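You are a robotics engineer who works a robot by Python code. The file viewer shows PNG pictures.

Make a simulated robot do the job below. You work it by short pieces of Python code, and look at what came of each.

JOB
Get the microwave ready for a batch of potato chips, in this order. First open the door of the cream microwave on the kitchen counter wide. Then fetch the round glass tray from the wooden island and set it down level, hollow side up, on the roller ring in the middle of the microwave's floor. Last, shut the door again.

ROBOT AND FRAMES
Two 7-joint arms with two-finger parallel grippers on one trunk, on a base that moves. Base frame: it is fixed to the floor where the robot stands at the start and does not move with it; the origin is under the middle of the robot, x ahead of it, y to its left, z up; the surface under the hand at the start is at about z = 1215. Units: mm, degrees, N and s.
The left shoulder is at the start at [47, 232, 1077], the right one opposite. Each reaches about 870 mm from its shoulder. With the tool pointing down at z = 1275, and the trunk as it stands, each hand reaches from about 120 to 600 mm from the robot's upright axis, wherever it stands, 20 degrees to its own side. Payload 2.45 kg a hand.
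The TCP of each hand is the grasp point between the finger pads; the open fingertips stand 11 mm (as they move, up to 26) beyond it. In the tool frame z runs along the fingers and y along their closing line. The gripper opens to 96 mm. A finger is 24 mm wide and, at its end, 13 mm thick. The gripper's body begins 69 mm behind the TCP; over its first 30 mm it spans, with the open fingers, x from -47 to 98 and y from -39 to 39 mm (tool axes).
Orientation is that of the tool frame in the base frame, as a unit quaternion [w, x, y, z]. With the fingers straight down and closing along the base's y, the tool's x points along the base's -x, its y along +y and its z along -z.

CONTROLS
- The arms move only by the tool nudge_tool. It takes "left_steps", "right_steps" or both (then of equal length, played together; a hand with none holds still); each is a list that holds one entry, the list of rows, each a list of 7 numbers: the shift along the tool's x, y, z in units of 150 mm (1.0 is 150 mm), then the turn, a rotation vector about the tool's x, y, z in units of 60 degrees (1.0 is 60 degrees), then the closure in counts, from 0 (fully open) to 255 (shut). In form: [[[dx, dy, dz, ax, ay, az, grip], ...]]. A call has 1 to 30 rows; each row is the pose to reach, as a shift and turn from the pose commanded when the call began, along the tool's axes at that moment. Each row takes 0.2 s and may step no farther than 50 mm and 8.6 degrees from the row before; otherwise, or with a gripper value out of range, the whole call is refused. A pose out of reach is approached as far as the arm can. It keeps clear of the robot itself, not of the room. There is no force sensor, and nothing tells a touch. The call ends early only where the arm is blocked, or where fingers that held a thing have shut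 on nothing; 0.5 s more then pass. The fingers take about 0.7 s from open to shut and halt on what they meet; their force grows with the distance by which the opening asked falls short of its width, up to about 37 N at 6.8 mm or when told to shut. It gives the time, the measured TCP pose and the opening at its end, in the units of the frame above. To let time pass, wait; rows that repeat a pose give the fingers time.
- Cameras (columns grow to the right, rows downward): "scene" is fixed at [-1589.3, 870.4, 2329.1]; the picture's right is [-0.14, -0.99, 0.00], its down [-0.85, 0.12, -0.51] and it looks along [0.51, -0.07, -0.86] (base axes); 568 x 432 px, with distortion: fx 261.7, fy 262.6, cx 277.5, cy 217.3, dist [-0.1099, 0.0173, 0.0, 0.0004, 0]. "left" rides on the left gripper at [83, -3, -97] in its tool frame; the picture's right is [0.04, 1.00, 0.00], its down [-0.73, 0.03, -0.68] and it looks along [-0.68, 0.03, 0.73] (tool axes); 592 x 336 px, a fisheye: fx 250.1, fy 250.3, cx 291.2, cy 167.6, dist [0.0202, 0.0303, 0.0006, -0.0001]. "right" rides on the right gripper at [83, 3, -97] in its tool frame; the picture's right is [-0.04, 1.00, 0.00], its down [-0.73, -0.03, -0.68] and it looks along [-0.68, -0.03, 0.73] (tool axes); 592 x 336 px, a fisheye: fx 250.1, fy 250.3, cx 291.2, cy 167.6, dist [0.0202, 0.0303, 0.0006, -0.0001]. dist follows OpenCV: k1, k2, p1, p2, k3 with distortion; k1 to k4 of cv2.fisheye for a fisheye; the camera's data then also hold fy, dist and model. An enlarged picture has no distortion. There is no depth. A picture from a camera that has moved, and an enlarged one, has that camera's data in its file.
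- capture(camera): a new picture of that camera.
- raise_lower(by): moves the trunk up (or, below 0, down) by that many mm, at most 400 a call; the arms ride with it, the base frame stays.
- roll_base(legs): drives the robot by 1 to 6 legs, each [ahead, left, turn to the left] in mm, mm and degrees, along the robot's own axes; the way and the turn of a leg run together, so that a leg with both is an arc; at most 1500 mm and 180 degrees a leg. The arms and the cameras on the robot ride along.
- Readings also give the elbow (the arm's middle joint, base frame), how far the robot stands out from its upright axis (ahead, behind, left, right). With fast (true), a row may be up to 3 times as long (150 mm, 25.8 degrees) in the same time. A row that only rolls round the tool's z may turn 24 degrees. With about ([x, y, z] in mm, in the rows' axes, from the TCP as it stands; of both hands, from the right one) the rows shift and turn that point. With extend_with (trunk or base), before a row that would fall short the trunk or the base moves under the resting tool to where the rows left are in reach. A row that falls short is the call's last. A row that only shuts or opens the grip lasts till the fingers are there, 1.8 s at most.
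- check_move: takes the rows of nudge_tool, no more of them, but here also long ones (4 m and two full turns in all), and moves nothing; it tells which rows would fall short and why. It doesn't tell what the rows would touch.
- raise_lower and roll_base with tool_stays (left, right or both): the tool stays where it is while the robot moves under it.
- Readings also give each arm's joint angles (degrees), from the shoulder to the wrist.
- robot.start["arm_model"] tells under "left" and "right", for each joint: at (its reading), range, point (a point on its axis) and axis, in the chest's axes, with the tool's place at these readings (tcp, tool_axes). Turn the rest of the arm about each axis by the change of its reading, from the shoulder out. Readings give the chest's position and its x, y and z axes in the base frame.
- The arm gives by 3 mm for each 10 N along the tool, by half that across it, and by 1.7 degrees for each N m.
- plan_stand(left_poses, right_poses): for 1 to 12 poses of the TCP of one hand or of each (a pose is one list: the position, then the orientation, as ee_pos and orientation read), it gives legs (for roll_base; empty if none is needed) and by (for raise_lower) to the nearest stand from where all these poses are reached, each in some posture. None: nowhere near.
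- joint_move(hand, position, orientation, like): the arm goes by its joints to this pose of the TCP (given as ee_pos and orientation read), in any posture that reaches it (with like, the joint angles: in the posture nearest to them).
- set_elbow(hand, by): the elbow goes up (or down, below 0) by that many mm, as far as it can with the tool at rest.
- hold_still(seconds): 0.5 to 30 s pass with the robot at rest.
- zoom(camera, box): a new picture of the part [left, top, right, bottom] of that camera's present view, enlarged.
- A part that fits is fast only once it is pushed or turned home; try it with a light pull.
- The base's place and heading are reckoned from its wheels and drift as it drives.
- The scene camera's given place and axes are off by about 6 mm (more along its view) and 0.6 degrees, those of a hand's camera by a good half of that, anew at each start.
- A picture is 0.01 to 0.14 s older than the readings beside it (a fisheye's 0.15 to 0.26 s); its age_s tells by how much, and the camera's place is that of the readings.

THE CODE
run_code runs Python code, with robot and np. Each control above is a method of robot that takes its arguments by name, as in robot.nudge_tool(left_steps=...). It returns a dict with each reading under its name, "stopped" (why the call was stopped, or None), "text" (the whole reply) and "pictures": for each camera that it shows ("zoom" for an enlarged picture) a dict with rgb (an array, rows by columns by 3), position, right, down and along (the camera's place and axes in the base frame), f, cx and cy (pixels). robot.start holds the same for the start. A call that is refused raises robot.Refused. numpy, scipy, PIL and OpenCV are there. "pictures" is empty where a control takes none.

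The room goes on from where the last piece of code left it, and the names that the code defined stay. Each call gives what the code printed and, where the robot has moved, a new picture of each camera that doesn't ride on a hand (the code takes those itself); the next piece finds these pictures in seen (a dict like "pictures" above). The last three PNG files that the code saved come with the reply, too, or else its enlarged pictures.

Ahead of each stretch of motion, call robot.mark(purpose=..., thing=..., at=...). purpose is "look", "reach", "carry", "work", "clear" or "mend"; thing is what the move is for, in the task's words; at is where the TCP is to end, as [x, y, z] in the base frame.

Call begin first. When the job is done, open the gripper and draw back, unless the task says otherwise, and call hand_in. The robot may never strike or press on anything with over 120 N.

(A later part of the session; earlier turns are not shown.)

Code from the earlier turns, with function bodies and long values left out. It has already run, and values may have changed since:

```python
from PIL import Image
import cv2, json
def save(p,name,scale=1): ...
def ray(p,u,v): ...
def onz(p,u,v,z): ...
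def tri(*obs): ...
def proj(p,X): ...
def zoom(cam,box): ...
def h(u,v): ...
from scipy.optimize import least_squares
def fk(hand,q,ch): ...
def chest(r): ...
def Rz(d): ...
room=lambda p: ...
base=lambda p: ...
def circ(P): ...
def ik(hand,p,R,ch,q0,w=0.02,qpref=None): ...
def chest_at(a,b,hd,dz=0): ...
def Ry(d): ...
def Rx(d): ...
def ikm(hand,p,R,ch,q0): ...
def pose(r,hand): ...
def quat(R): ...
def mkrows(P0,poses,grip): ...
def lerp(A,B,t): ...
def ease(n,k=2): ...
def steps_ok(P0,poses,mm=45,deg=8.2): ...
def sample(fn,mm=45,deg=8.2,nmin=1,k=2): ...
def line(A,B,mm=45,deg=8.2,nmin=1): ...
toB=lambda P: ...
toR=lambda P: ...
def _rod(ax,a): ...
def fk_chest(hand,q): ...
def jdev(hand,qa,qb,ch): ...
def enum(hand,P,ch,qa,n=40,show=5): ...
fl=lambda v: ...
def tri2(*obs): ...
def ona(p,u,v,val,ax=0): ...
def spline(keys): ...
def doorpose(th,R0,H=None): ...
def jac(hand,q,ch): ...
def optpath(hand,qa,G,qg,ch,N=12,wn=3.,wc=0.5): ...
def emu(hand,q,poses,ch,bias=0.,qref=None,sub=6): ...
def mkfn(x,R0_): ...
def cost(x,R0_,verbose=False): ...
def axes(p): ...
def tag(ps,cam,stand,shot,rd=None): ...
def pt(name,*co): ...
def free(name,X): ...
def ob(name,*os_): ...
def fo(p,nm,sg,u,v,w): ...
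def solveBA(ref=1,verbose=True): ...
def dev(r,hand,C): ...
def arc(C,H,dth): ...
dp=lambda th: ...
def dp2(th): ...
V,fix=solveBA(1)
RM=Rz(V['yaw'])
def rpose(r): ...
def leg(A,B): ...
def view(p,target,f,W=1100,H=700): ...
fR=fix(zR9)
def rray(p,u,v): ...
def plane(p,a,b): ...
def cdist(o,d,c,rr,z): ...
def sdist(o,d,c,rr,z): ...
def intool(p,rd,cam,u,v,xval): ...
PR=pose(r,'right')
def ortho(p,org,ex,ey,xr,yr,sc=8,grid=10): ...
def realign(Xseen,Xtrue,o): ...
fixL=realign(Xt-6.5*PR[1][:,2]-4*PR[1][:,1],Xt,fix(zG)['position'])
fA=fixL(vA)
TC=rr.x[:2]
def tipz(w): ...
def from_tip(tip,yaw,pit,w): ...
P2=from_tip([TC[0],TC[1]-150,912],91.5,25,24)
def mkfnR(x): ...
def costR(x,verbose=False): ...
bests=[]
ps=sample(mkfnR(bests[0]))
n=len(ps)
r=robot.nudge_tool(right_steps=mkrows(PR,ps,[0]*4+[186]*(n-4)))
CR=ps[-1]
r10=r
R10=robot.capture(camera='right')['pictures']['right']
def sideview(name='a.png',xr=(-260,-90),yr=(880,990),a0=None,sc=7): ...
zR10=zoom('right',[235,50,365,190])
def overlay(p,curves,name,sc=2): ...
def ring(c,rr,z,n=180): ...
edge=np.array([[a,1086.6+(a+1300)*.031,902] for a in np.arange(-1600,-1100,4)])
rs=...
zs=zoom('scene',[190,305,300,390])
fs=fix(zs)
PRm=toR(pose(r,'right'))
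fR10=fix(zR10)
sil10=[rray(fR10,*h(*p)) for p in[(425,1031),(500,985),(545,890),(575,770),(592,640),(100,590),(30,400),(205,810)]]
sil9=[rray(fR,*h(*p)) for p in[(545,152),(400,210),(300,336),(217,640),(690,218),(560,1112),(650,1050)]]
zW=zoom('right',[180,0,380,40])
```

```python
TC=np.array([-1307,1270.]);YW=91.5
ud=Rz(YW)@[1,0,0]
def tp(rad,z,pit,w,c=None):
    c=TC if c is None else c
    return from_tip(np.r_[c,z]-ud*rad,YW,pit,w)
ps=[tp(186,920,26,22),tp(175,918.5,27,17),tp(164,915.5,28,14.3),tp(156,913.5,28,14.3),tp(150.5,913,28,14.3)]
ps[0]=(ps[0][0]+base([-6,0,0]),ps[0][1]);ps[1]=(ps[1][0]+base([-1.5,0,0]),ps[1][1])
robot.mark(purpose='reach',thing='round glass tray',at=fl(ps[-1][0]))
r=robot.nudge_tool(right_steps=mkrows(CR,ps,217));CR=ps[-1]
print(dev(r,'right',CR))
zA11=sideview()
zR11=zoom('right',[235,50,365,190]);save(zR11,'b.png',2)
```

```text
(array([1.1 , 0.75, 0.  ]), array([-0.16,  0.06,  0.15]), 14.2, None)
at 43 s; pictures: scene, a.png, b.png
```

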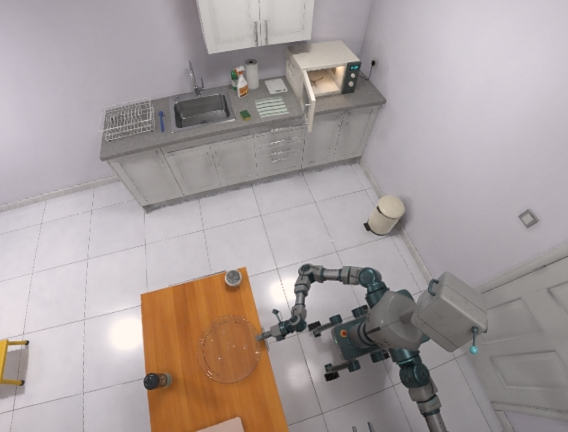

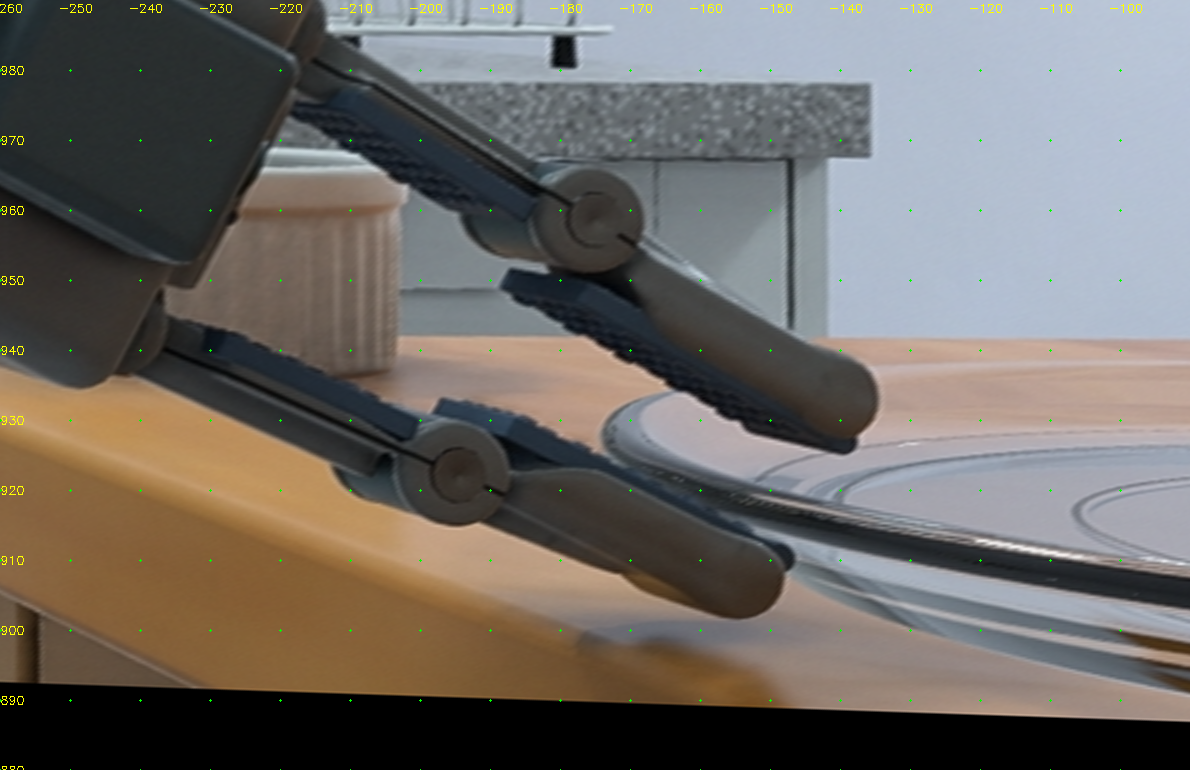

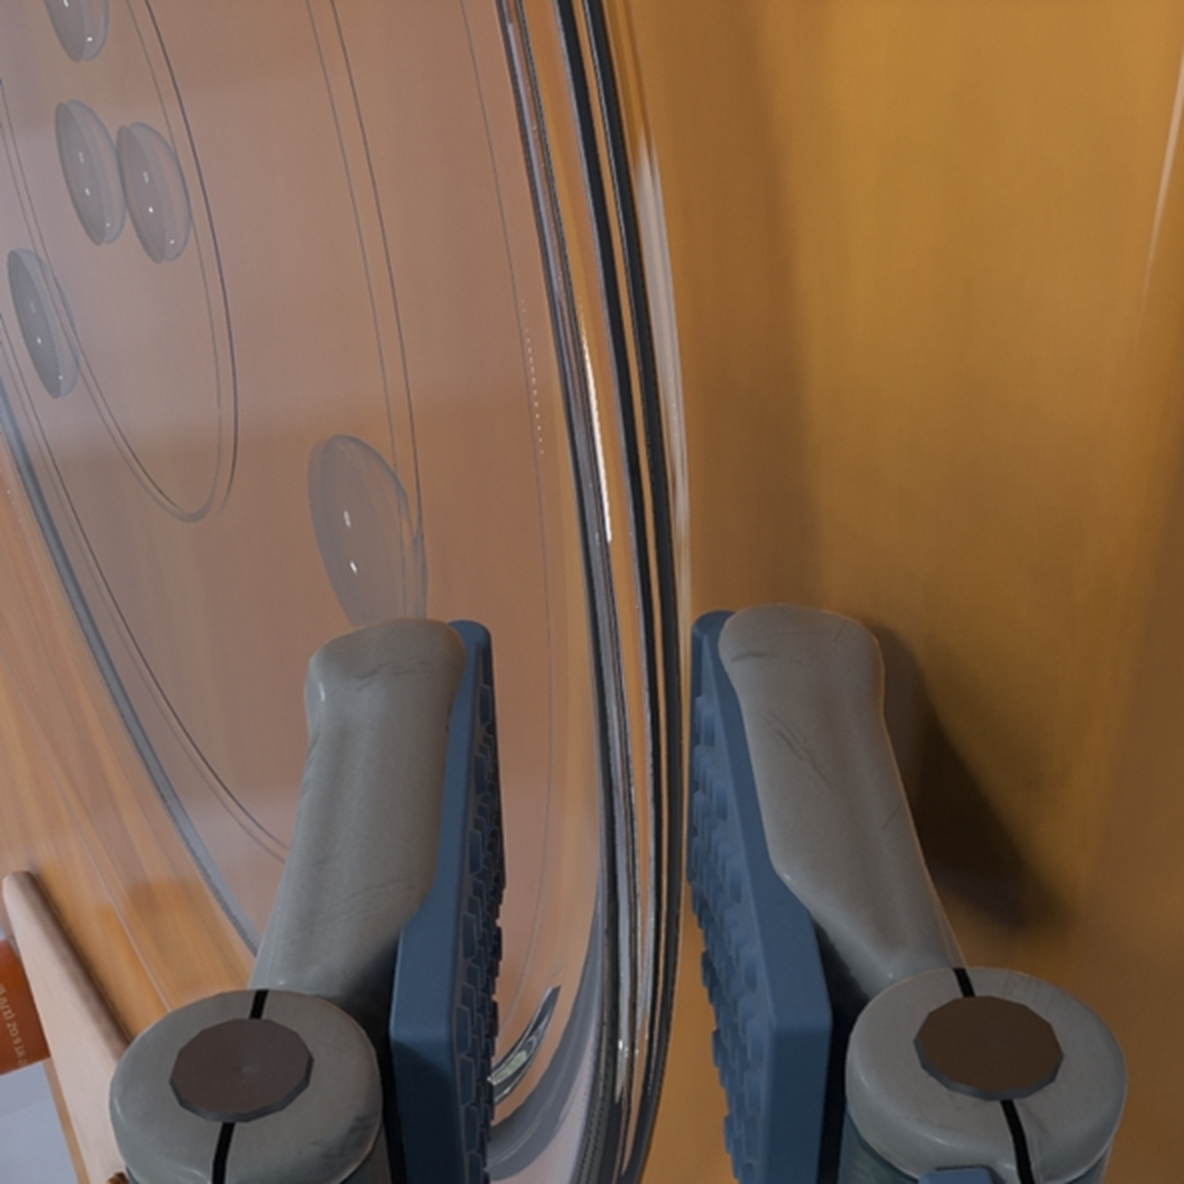

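```python
ub=base(ud)
ps=[CR]+[(CR[0]-ub*d_-np.array([0,0,min(1.5,d_/10)]),CR[1]) for d_ in (4,14,29,45,58,65)]
robot.mark(purpose='work',thing='round glass tray',at=fl(ps[-1][0]))
r=robot.nudge_tool(right_steps=mkrows(CR,ps,255));CR=ps[-1];r12=r
print(r['time'],dev(r,'right',CR))
TC0=TC.copy();TC=TC0-ud[:2]*65
zA12=sideview(yr=(870,980))
zR12=zoom('right',[235,50,365,190]);save(zR12,'b.png',2)
zs=zoom('scene',[200,300,310,385]);save(zs,'c.png',2)
```

```text
44.5 (array([ 2.82, -0.74,  0.88]), array([ 0.24,  0.43, -1.29]), 7.1, None)
at 45 s; pictures: scene, a.png, b.png, c.png
```

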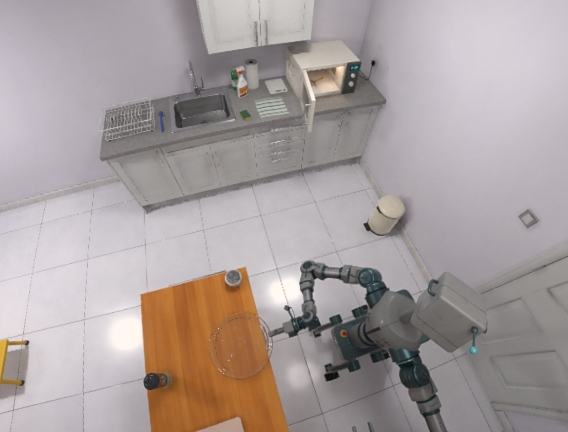

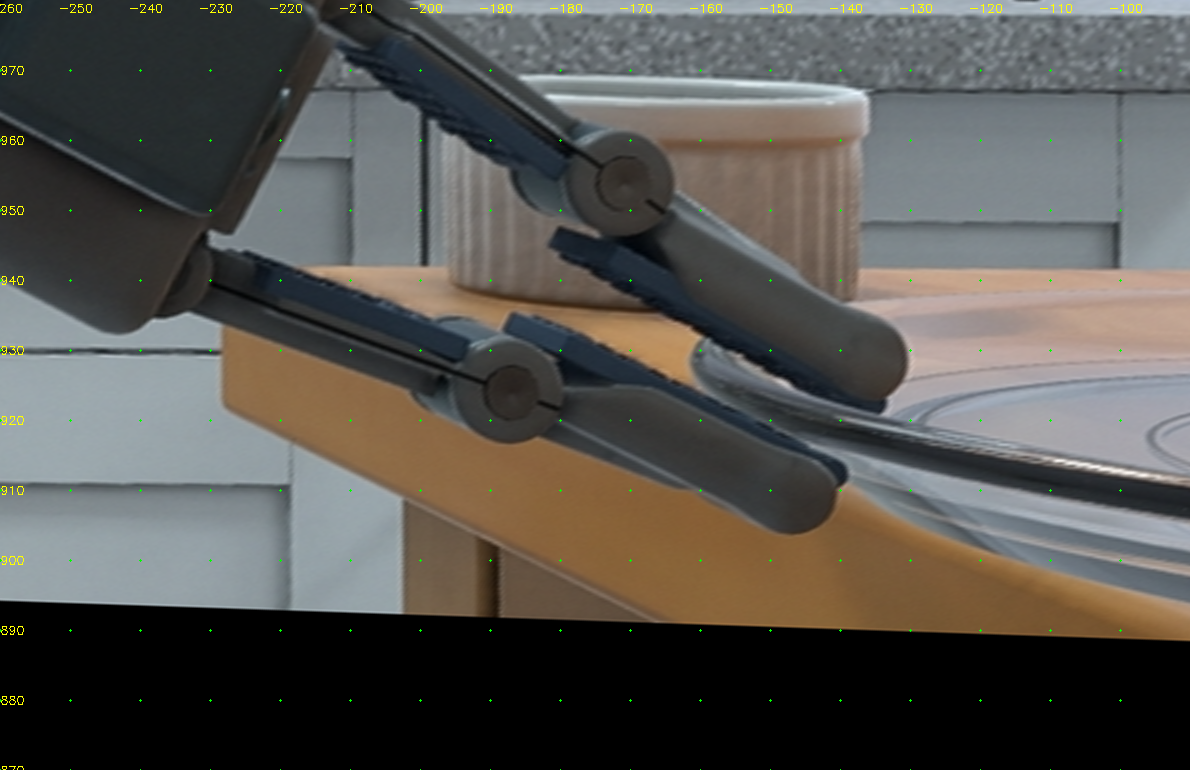

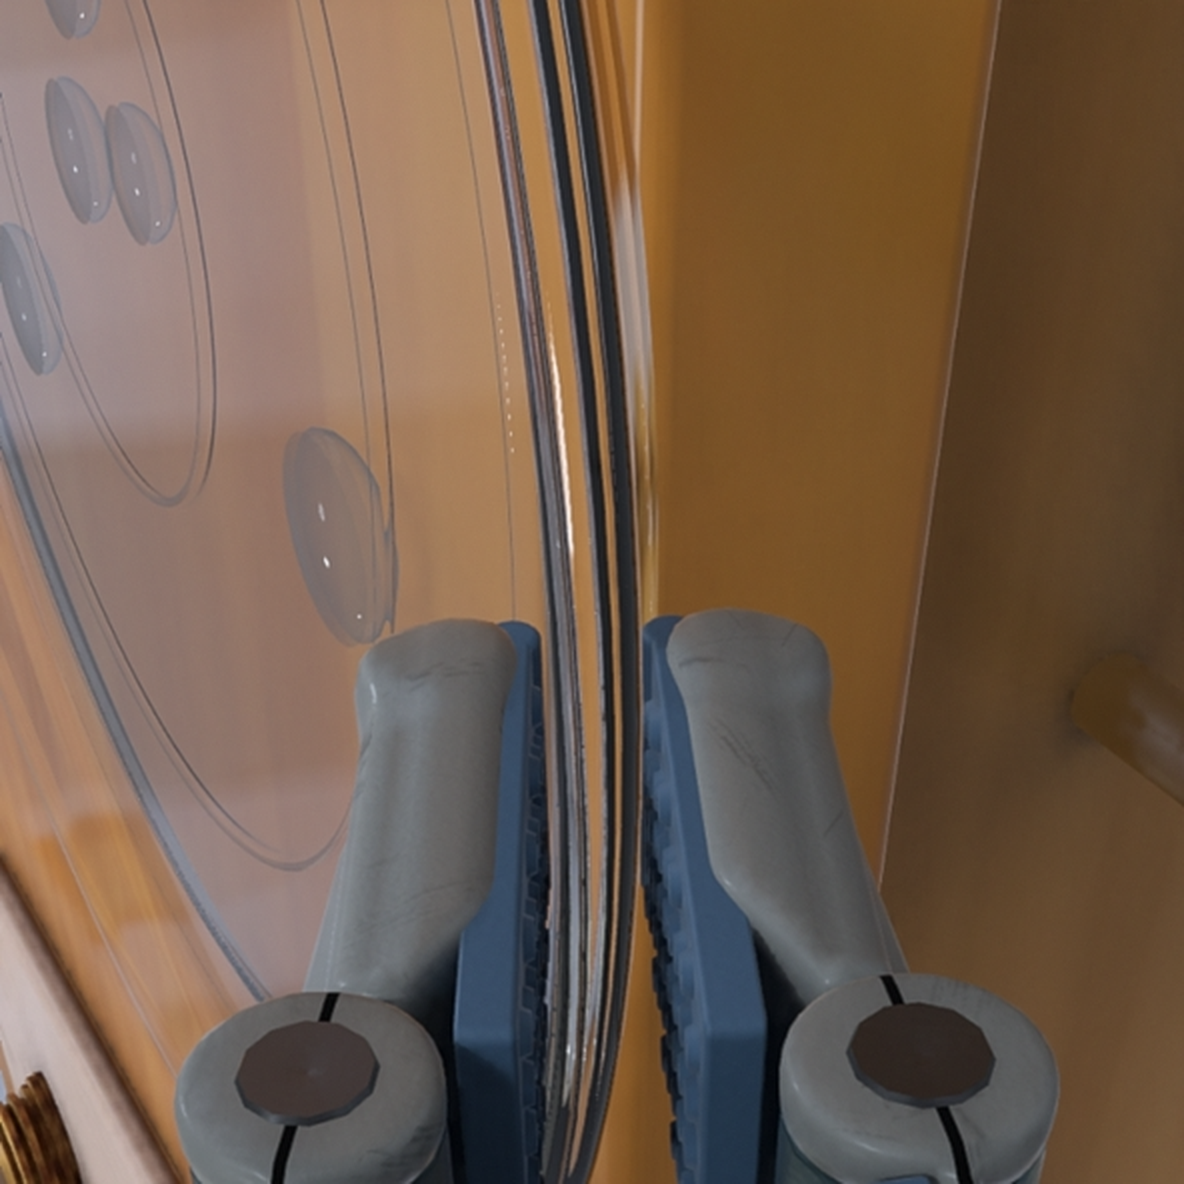

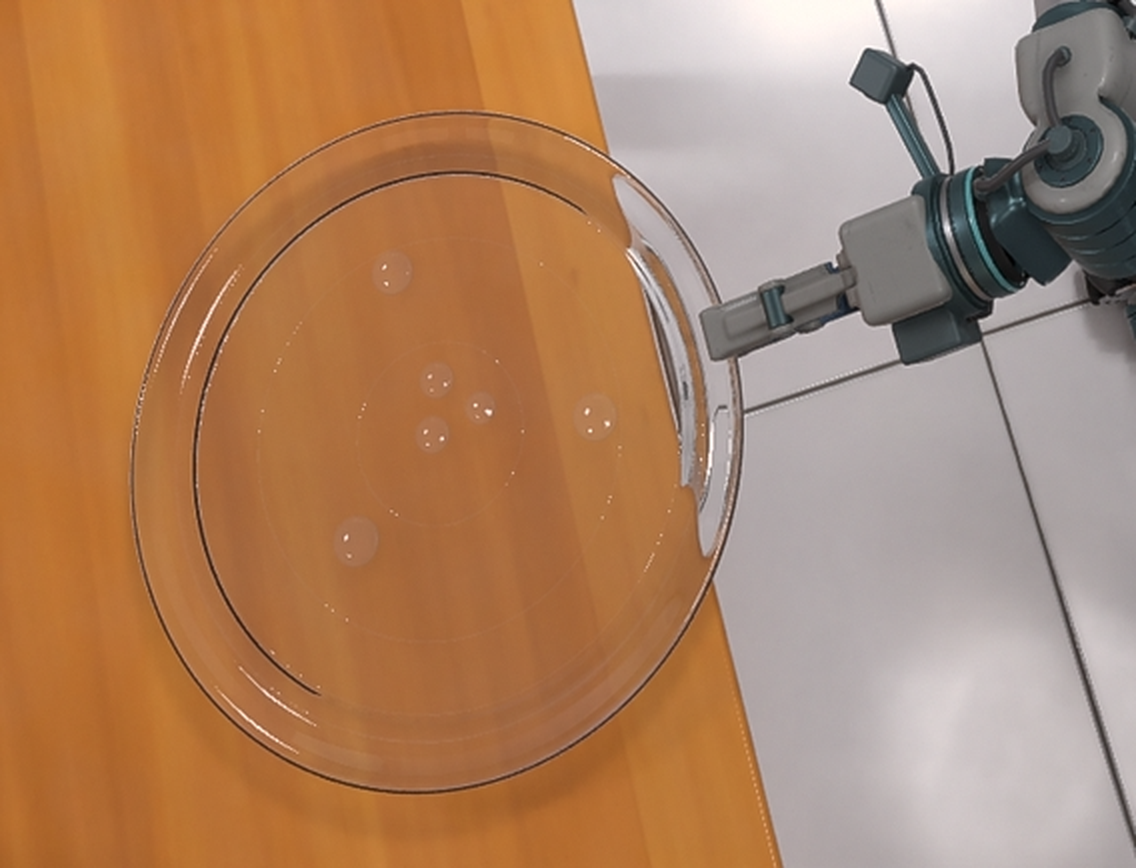

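```python
tag([zs],'scene',0,None);fs=fix(zs)
c,rad,e=circ([room(onz(fs,*h(*p),920)) for p in [(465,112),(743,420),(418,793),(131,480),(272,182),(612,158),(650,678),(192,682)]]);print(c,rad,e)
print('edge',room(onz(fs,*h(573,0),901.5))[:2]-c,room(onz(fs,*h(779,867),901.5))[:2]-c,'tip',room(onz(fs,*h(706,336),926))[:2]-c,'kn',room(onz(fs,*h(772,305),956))[:2]-c)
TC=TC0+(Rz(1.5)@np.r_[c-[-1297.56,1284.24],0])[:2];print(TC)
GP=tp(124.5,900,10,16.5)
ps=[CR]+[lerp(CR,GP,t) for t in (.15,.42,.72,.92,1)]
robot.mark(purpose='reach',thing='round glass tray',at=fl(GP[0]))
r=robot.nudge_tool(right_steps=mkrows(CR,ps,178));CR=ps[-1];r13=r
print(r['time'],dev(r,'right',CR))
zA13=sideview(xr=(-230,-60),yr=(870,980))
zR13=zoom('right',[235,50,365,190]);save(zR13,'b.png',2)
zs=zoom('scene',[200,300,310,385]);save(zs,'c.png',2)
```

```text
[-1294.87  1222.35] 159.21691943295238 [ 0.11 -0.06 -0.35 -0.29 -0.75  0.65 -0.39  1.07]
edge [ 198.84 -119.67] [-232.47 -117.24] tip [   3.39 -146.16] kn [   4.34 -183.15]
[-1302.69  1208.2 ]
46.6 (array([ 1.98,  0.6 , -0.38]), array([ 0.24, -0.25,  0.08]), 29.2, None)
at 47 s; pictures: scene, a.png, b.png, c.png
```

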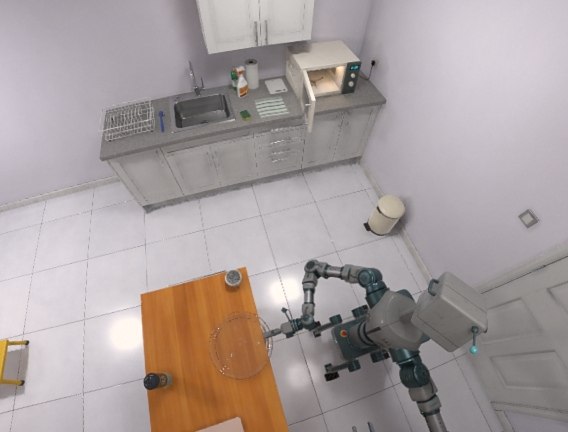

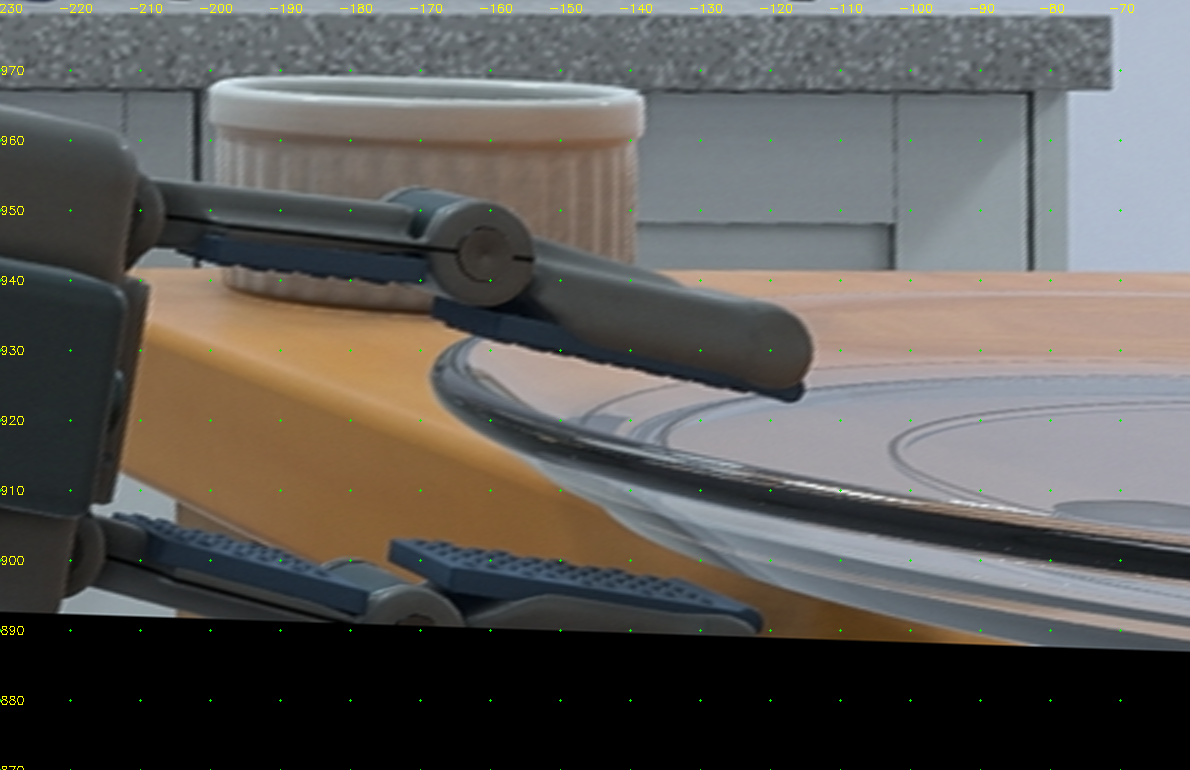

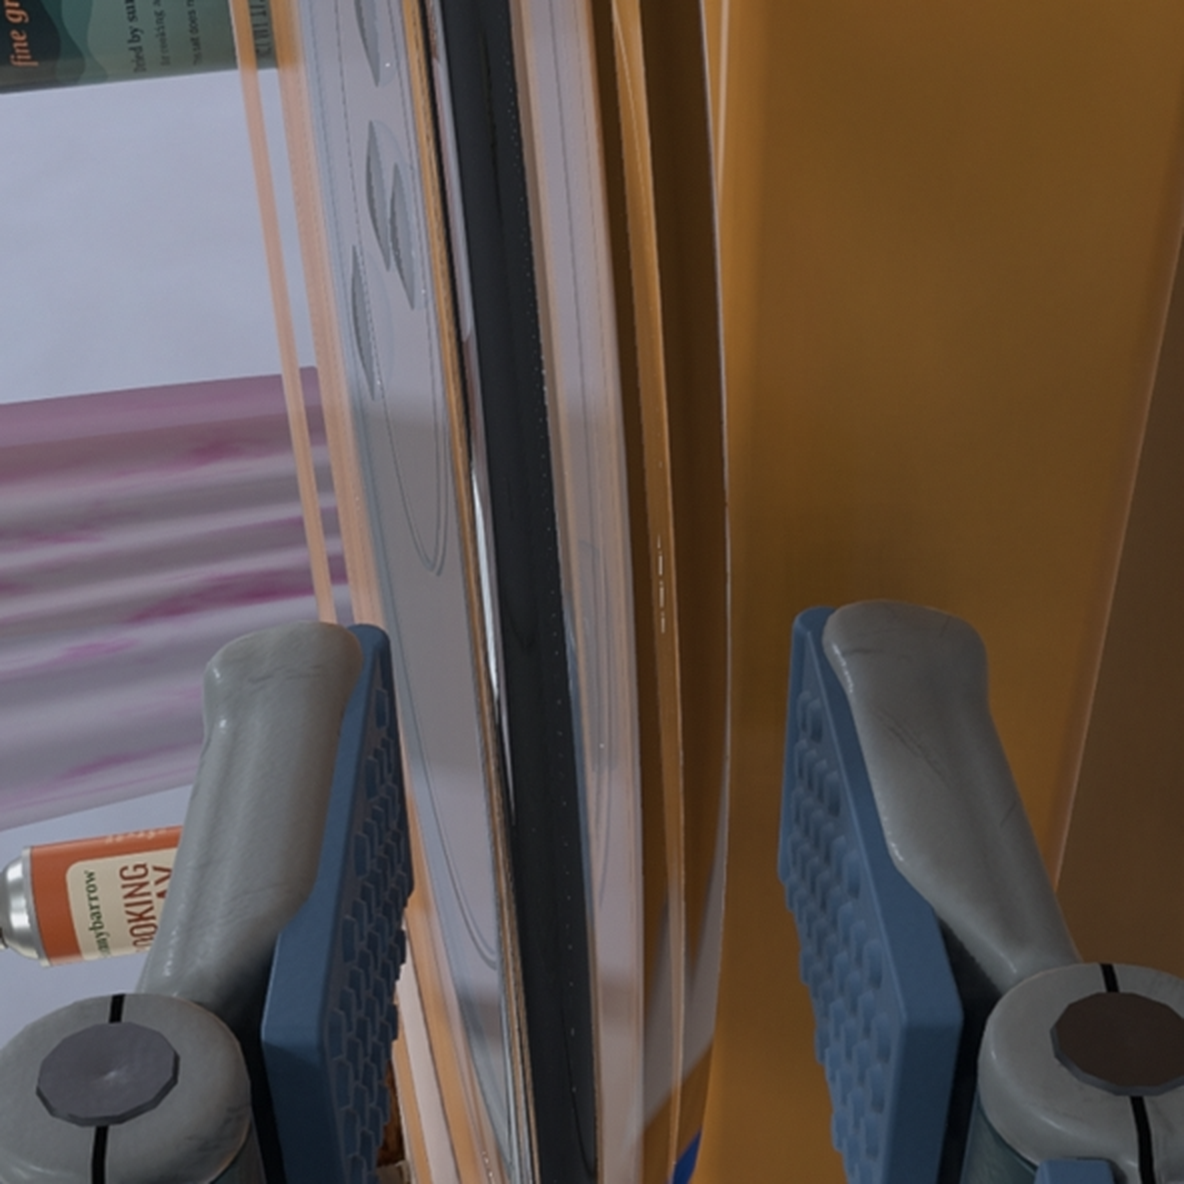

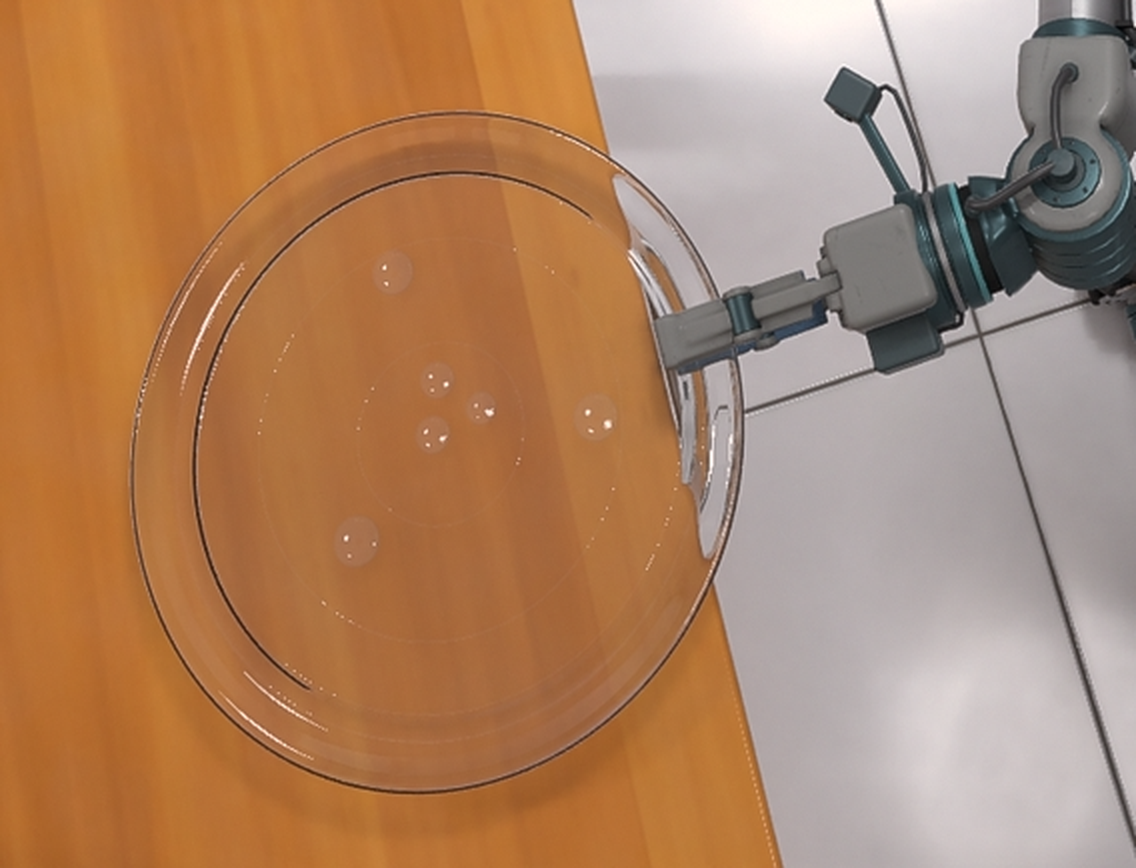

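```python
tag([zs],'scene',0,None);fs=fix(zs)
print('tip',room(onz(fs,*h(660,347),930))[:2]-c,'kn',room(onz(fs,*h(741,313),946))[:2]-c)
G2=(CR[0]-CR[1][:,0]*2,CR[1])
up=lambda P,dz,dp=0:(P[0]+[0,0,dz],P[1]@Rx(dp))
ps=[G2,G2]+[up(G2,dz,dp) for dz,dp in ((2,.8),(7,1.6),(14,2),(21,2),(25,2))]
print(ps[-1][1][:,2])
robot.mark(purpose='carry',thing='round glass tray',at=fl(ps[-1][0]))
r=robot.nudge_tool(right_steps=mkrows(CR,ps,[195]+[255]*6));CR=ps[-1];r14=r
print(r['time'],dev(r,'right',CR))
zA14=sideview(xr=(-230,180),yr=(870,1000),sc=3)
zR14=zoom('right',[235,50,365,190]);save(zR14,'b.png',2)
zL14=zoom('left',[400,0,592,8]);tag([zL14],'left',2,'L9',r);vB14=view(fixL(zL14),base([TC[0],TC[1]-30,935]),1300);save(vB14,'c.png')
```

```text
tip [   4.67 -121.53] kn [   6.45 -166.74]
[-0.15  0.98 -0.14]
48.7 (array([ 1.04, -0.59, -0.61]), array([-0.29, -0.24,  0.14]), 18.9, None)
at 49 s; pictures: scene, a.png, b.png, c.png
```

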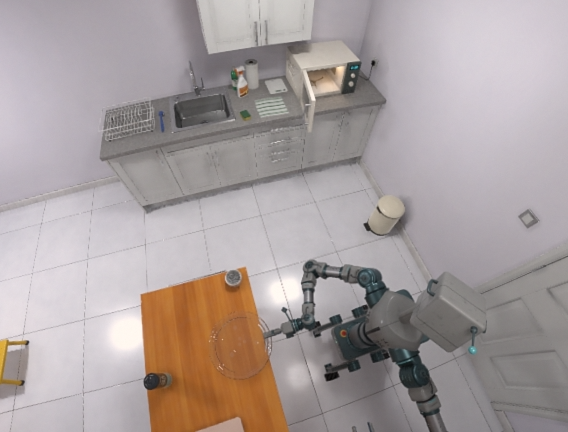

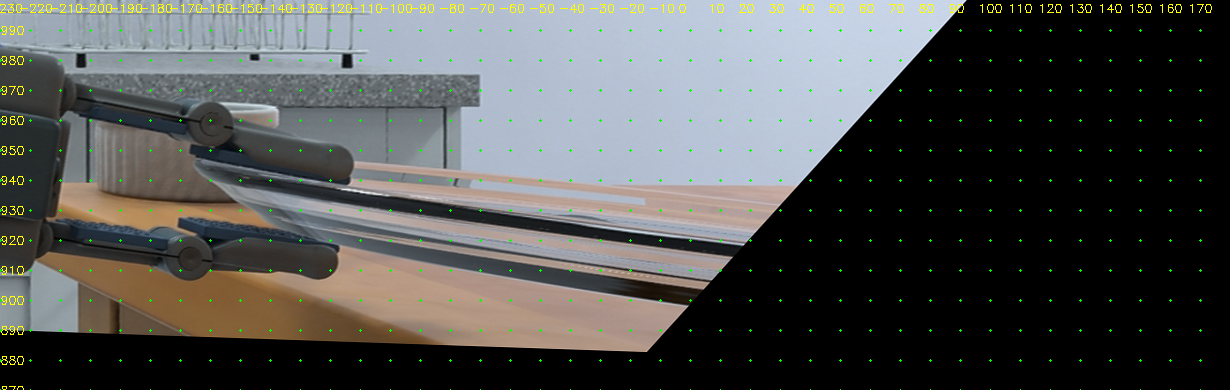

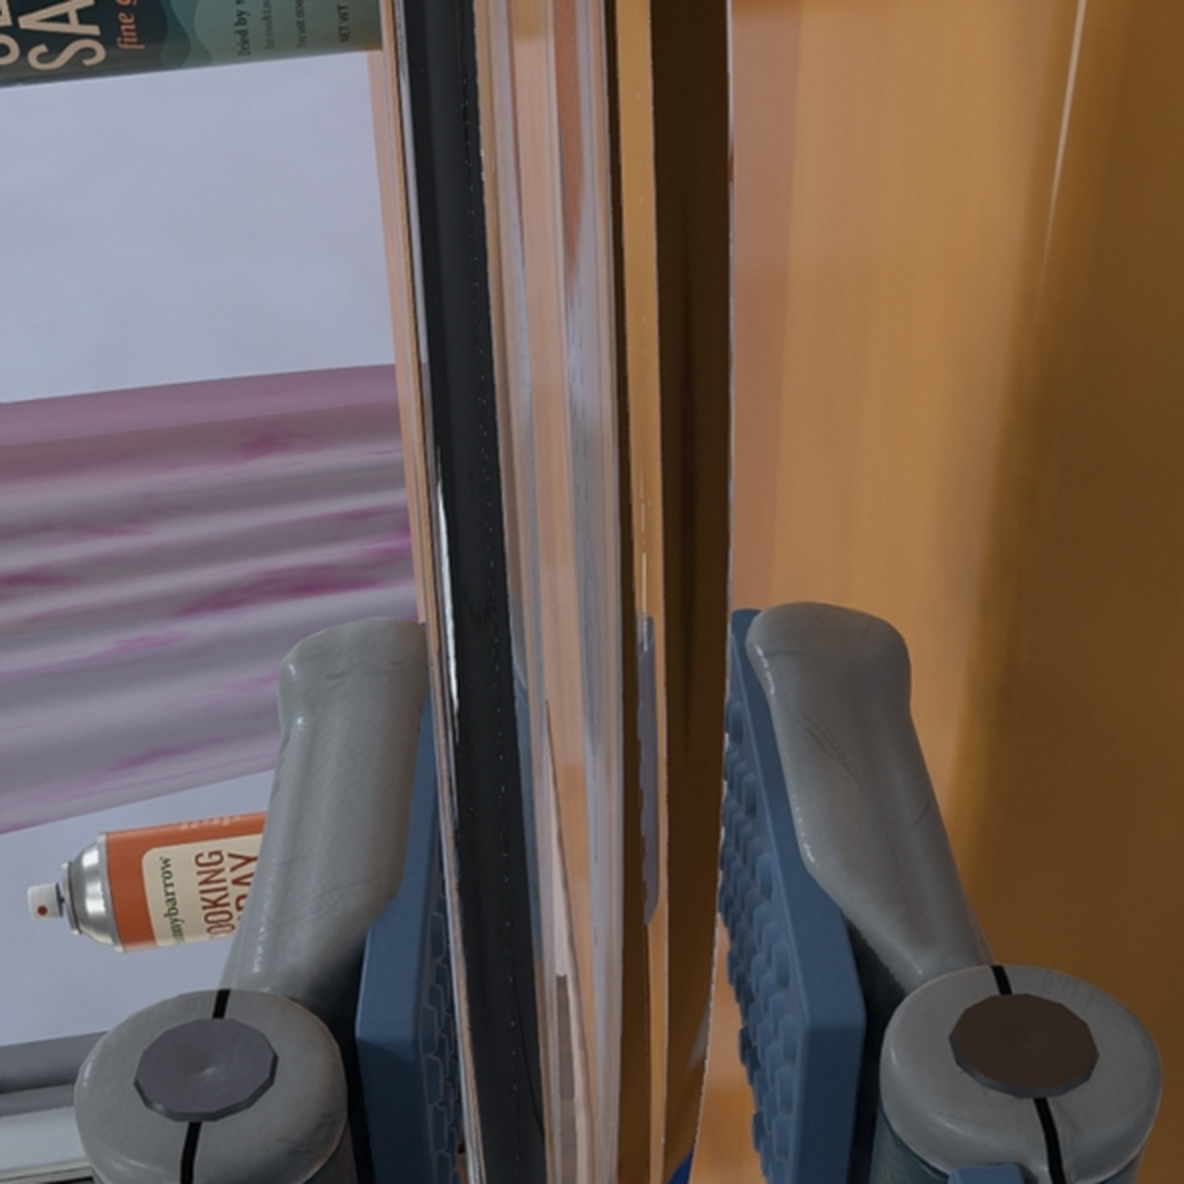

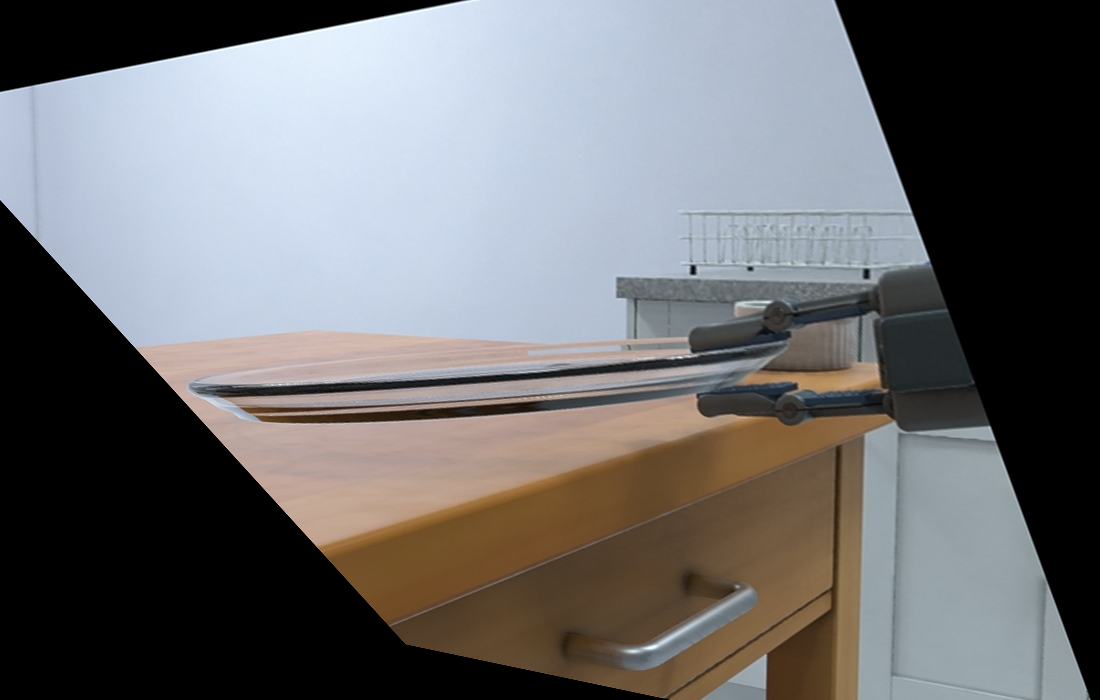

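```python
TC1=TC.copy()-np.array([2,0]);TC=TC1-ud[:2]*28
D=tp(124.5,901.5,5,18.9)
ps=[lerp(CR,D,t) for t in (.12,.38,.68,.9,1)]
robot.mark(purpose='mend',thing='round glass tray',at=fl(tp(99,901.5,0,11.5)[0]))
r=robot.nudge_tool(right_steps=mkrows(CR,ps+[D],[255]*5+[154]));CR=ps[-1];r15=r
print(r['time'],dev(r,'right',CR))
zA15=sideview(xr=(-230,-60),yr=(870,980))
zs=zoom('scene',[205,298,315,383]);save(zs,'c.png',2)
```

```text
50.4 (array([ 1.06, -1.66, -0.83]), array([ 0.29, -0.06,  0.04]), 37.4, None)
at 50 s; pictures: scene, a.png, c.png
```

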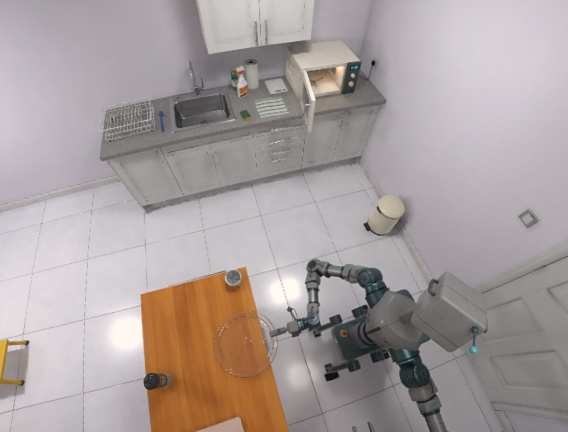

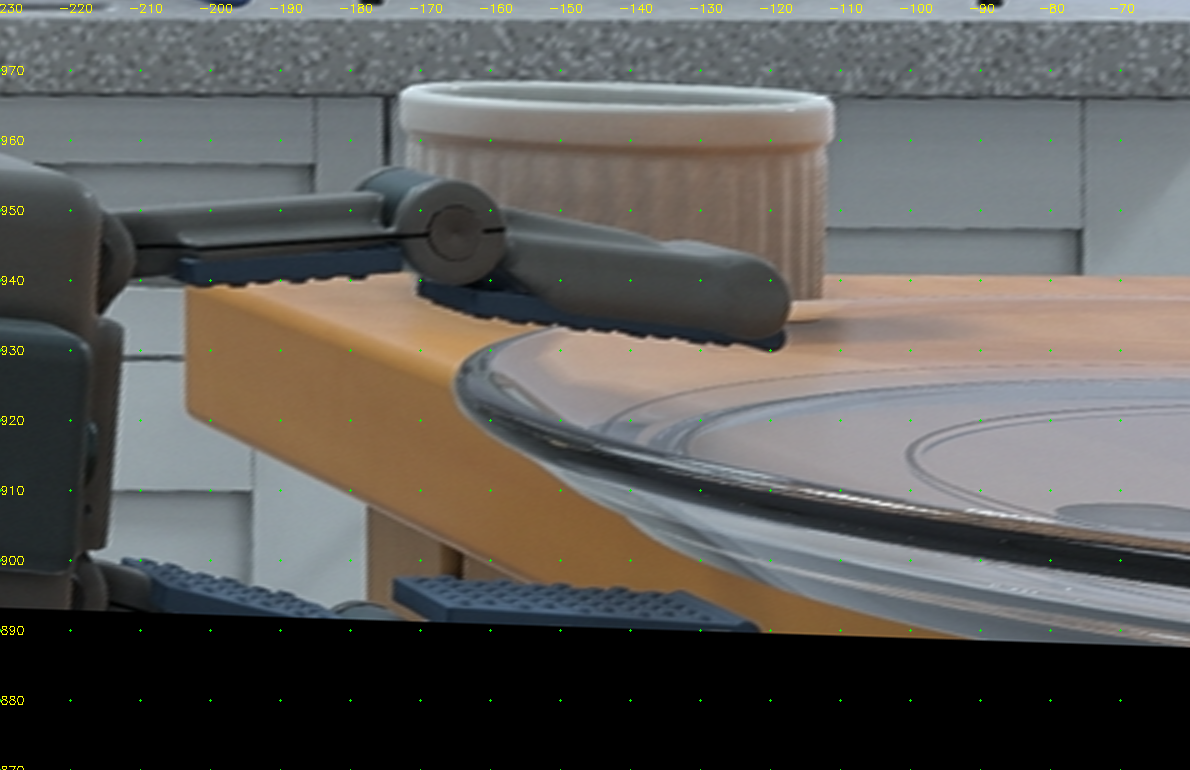

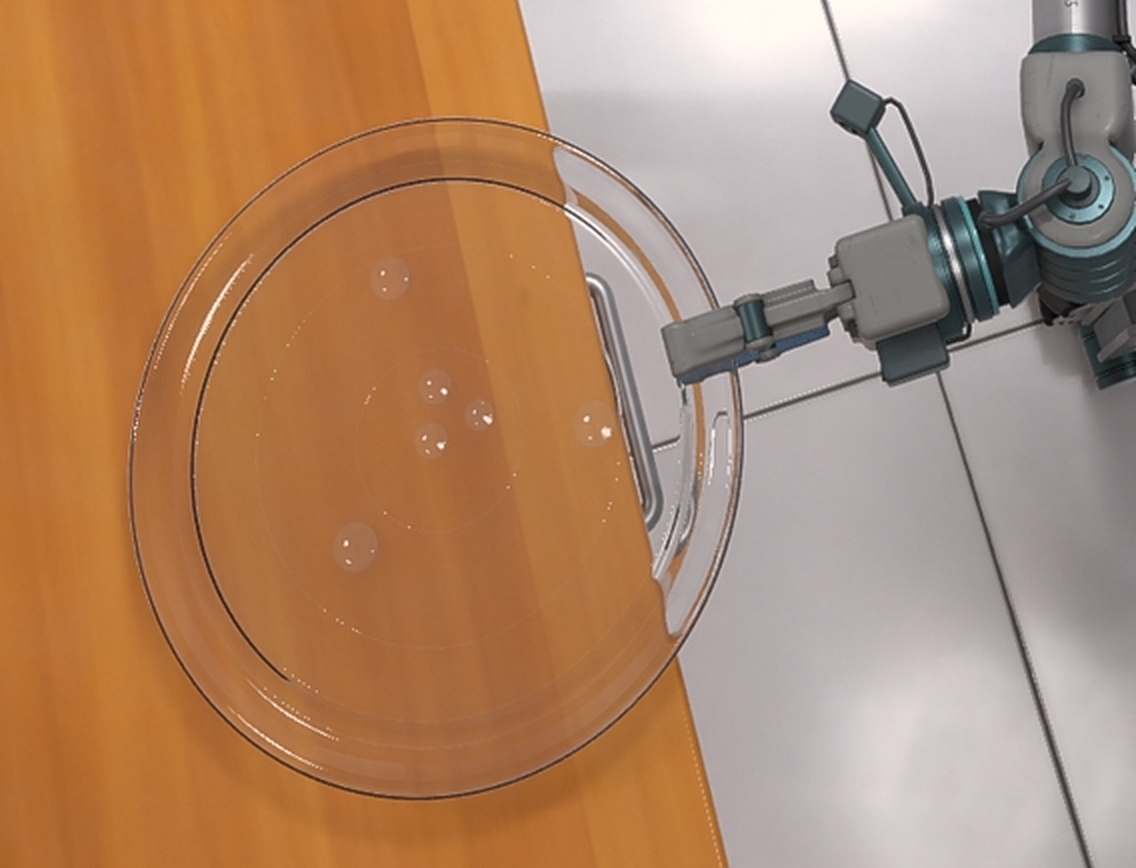

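```python
def rimfit(p,c0,z,excl=None,R0=159,n=120,win=5):
    g=cv2.GaussianBlur(p['rgb'].astype(np.float32).mean(2),(0,0),0.7);pts=[]
    for a in np.linspace(0,360,n,endpoint=False):
        if excl and abs((a-excl[0]+180)%360-180)<excl[1]: continue
        rs=np.arange(R0-win,R0+win,.2);P=np.c_[c0[0]+rs*np.cos(np.radians(a)),c0[1]+rs*np.sin(np.radians(a)),np.full(len(rs),z)]
        m=proj(p,P@RM.T).astype(np.float32);v=cv2.remap(g,m[None,:,0],m[None,:,1],cv2.INTER_LINEAR)[0];pts.append(P[np.argmin(v)])
    pts=np.array(pts)
    for it in range(3):
        c,rad,e=circ(pts);pts=pts[np.abs(e)<max(.6,2*e.std())]
    return c,rad,e.std(),len(pts)
tag([zs],'scene',0,None);fs=fix(zs)
c,rad,e,n=rimfit(fs,[-1294,1194],920,(270,15));print(c,rad,e,n)
print('edge',room(onz(fs,*h(519,0),901.5))[:2]-c,room(onz(fs,*h(729,867),901.5))[:2]-c,'tip',room(onz(fs,*h(667,353),936))[:2]-c,'kn',room(onz(fs,*h(752,321),948))[:2]-c)
TC=TC0+(Rz(1.0)@np.r_[c-[-1297.56,1284.24],0])[:2]-[1.5,0];print(TC)
GP=tp(99,901.3,0,11.5)
ps=[lerp(CR,GP,t) for t in (.2,.55,.87,1)]
r=robot.nudge_tool(right_steps=mkrows(CR,ps,154));CR=ps[-1];r16=r
print(r['time'],dev(r,'right',CR))
zA16=sideview(xr=(-230,-60),yr=(870,980))
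zR16=zoom('right',[215,60,385,260]);save(zR16,'b.png',2)
zs=zoom('scene',[205,298,315,383]);save(zs,'c.png',2)
```

```text
[-1294.97  1196.19] 158.67020535946605 0.21048573127871076 106
edge [210.22 -93.64] [-222.9   -93.07] tip [   2.71 -125.48] kn [   3.45 -172.09]
[-1304.37  1182.01]
51.6 (array([ 0.52,  0.15, -0.02]), array([0.01, 0.04, 0.08]), 37.4, None)
at 52 s; pictures: scene, a.png, b.png, c.png
```

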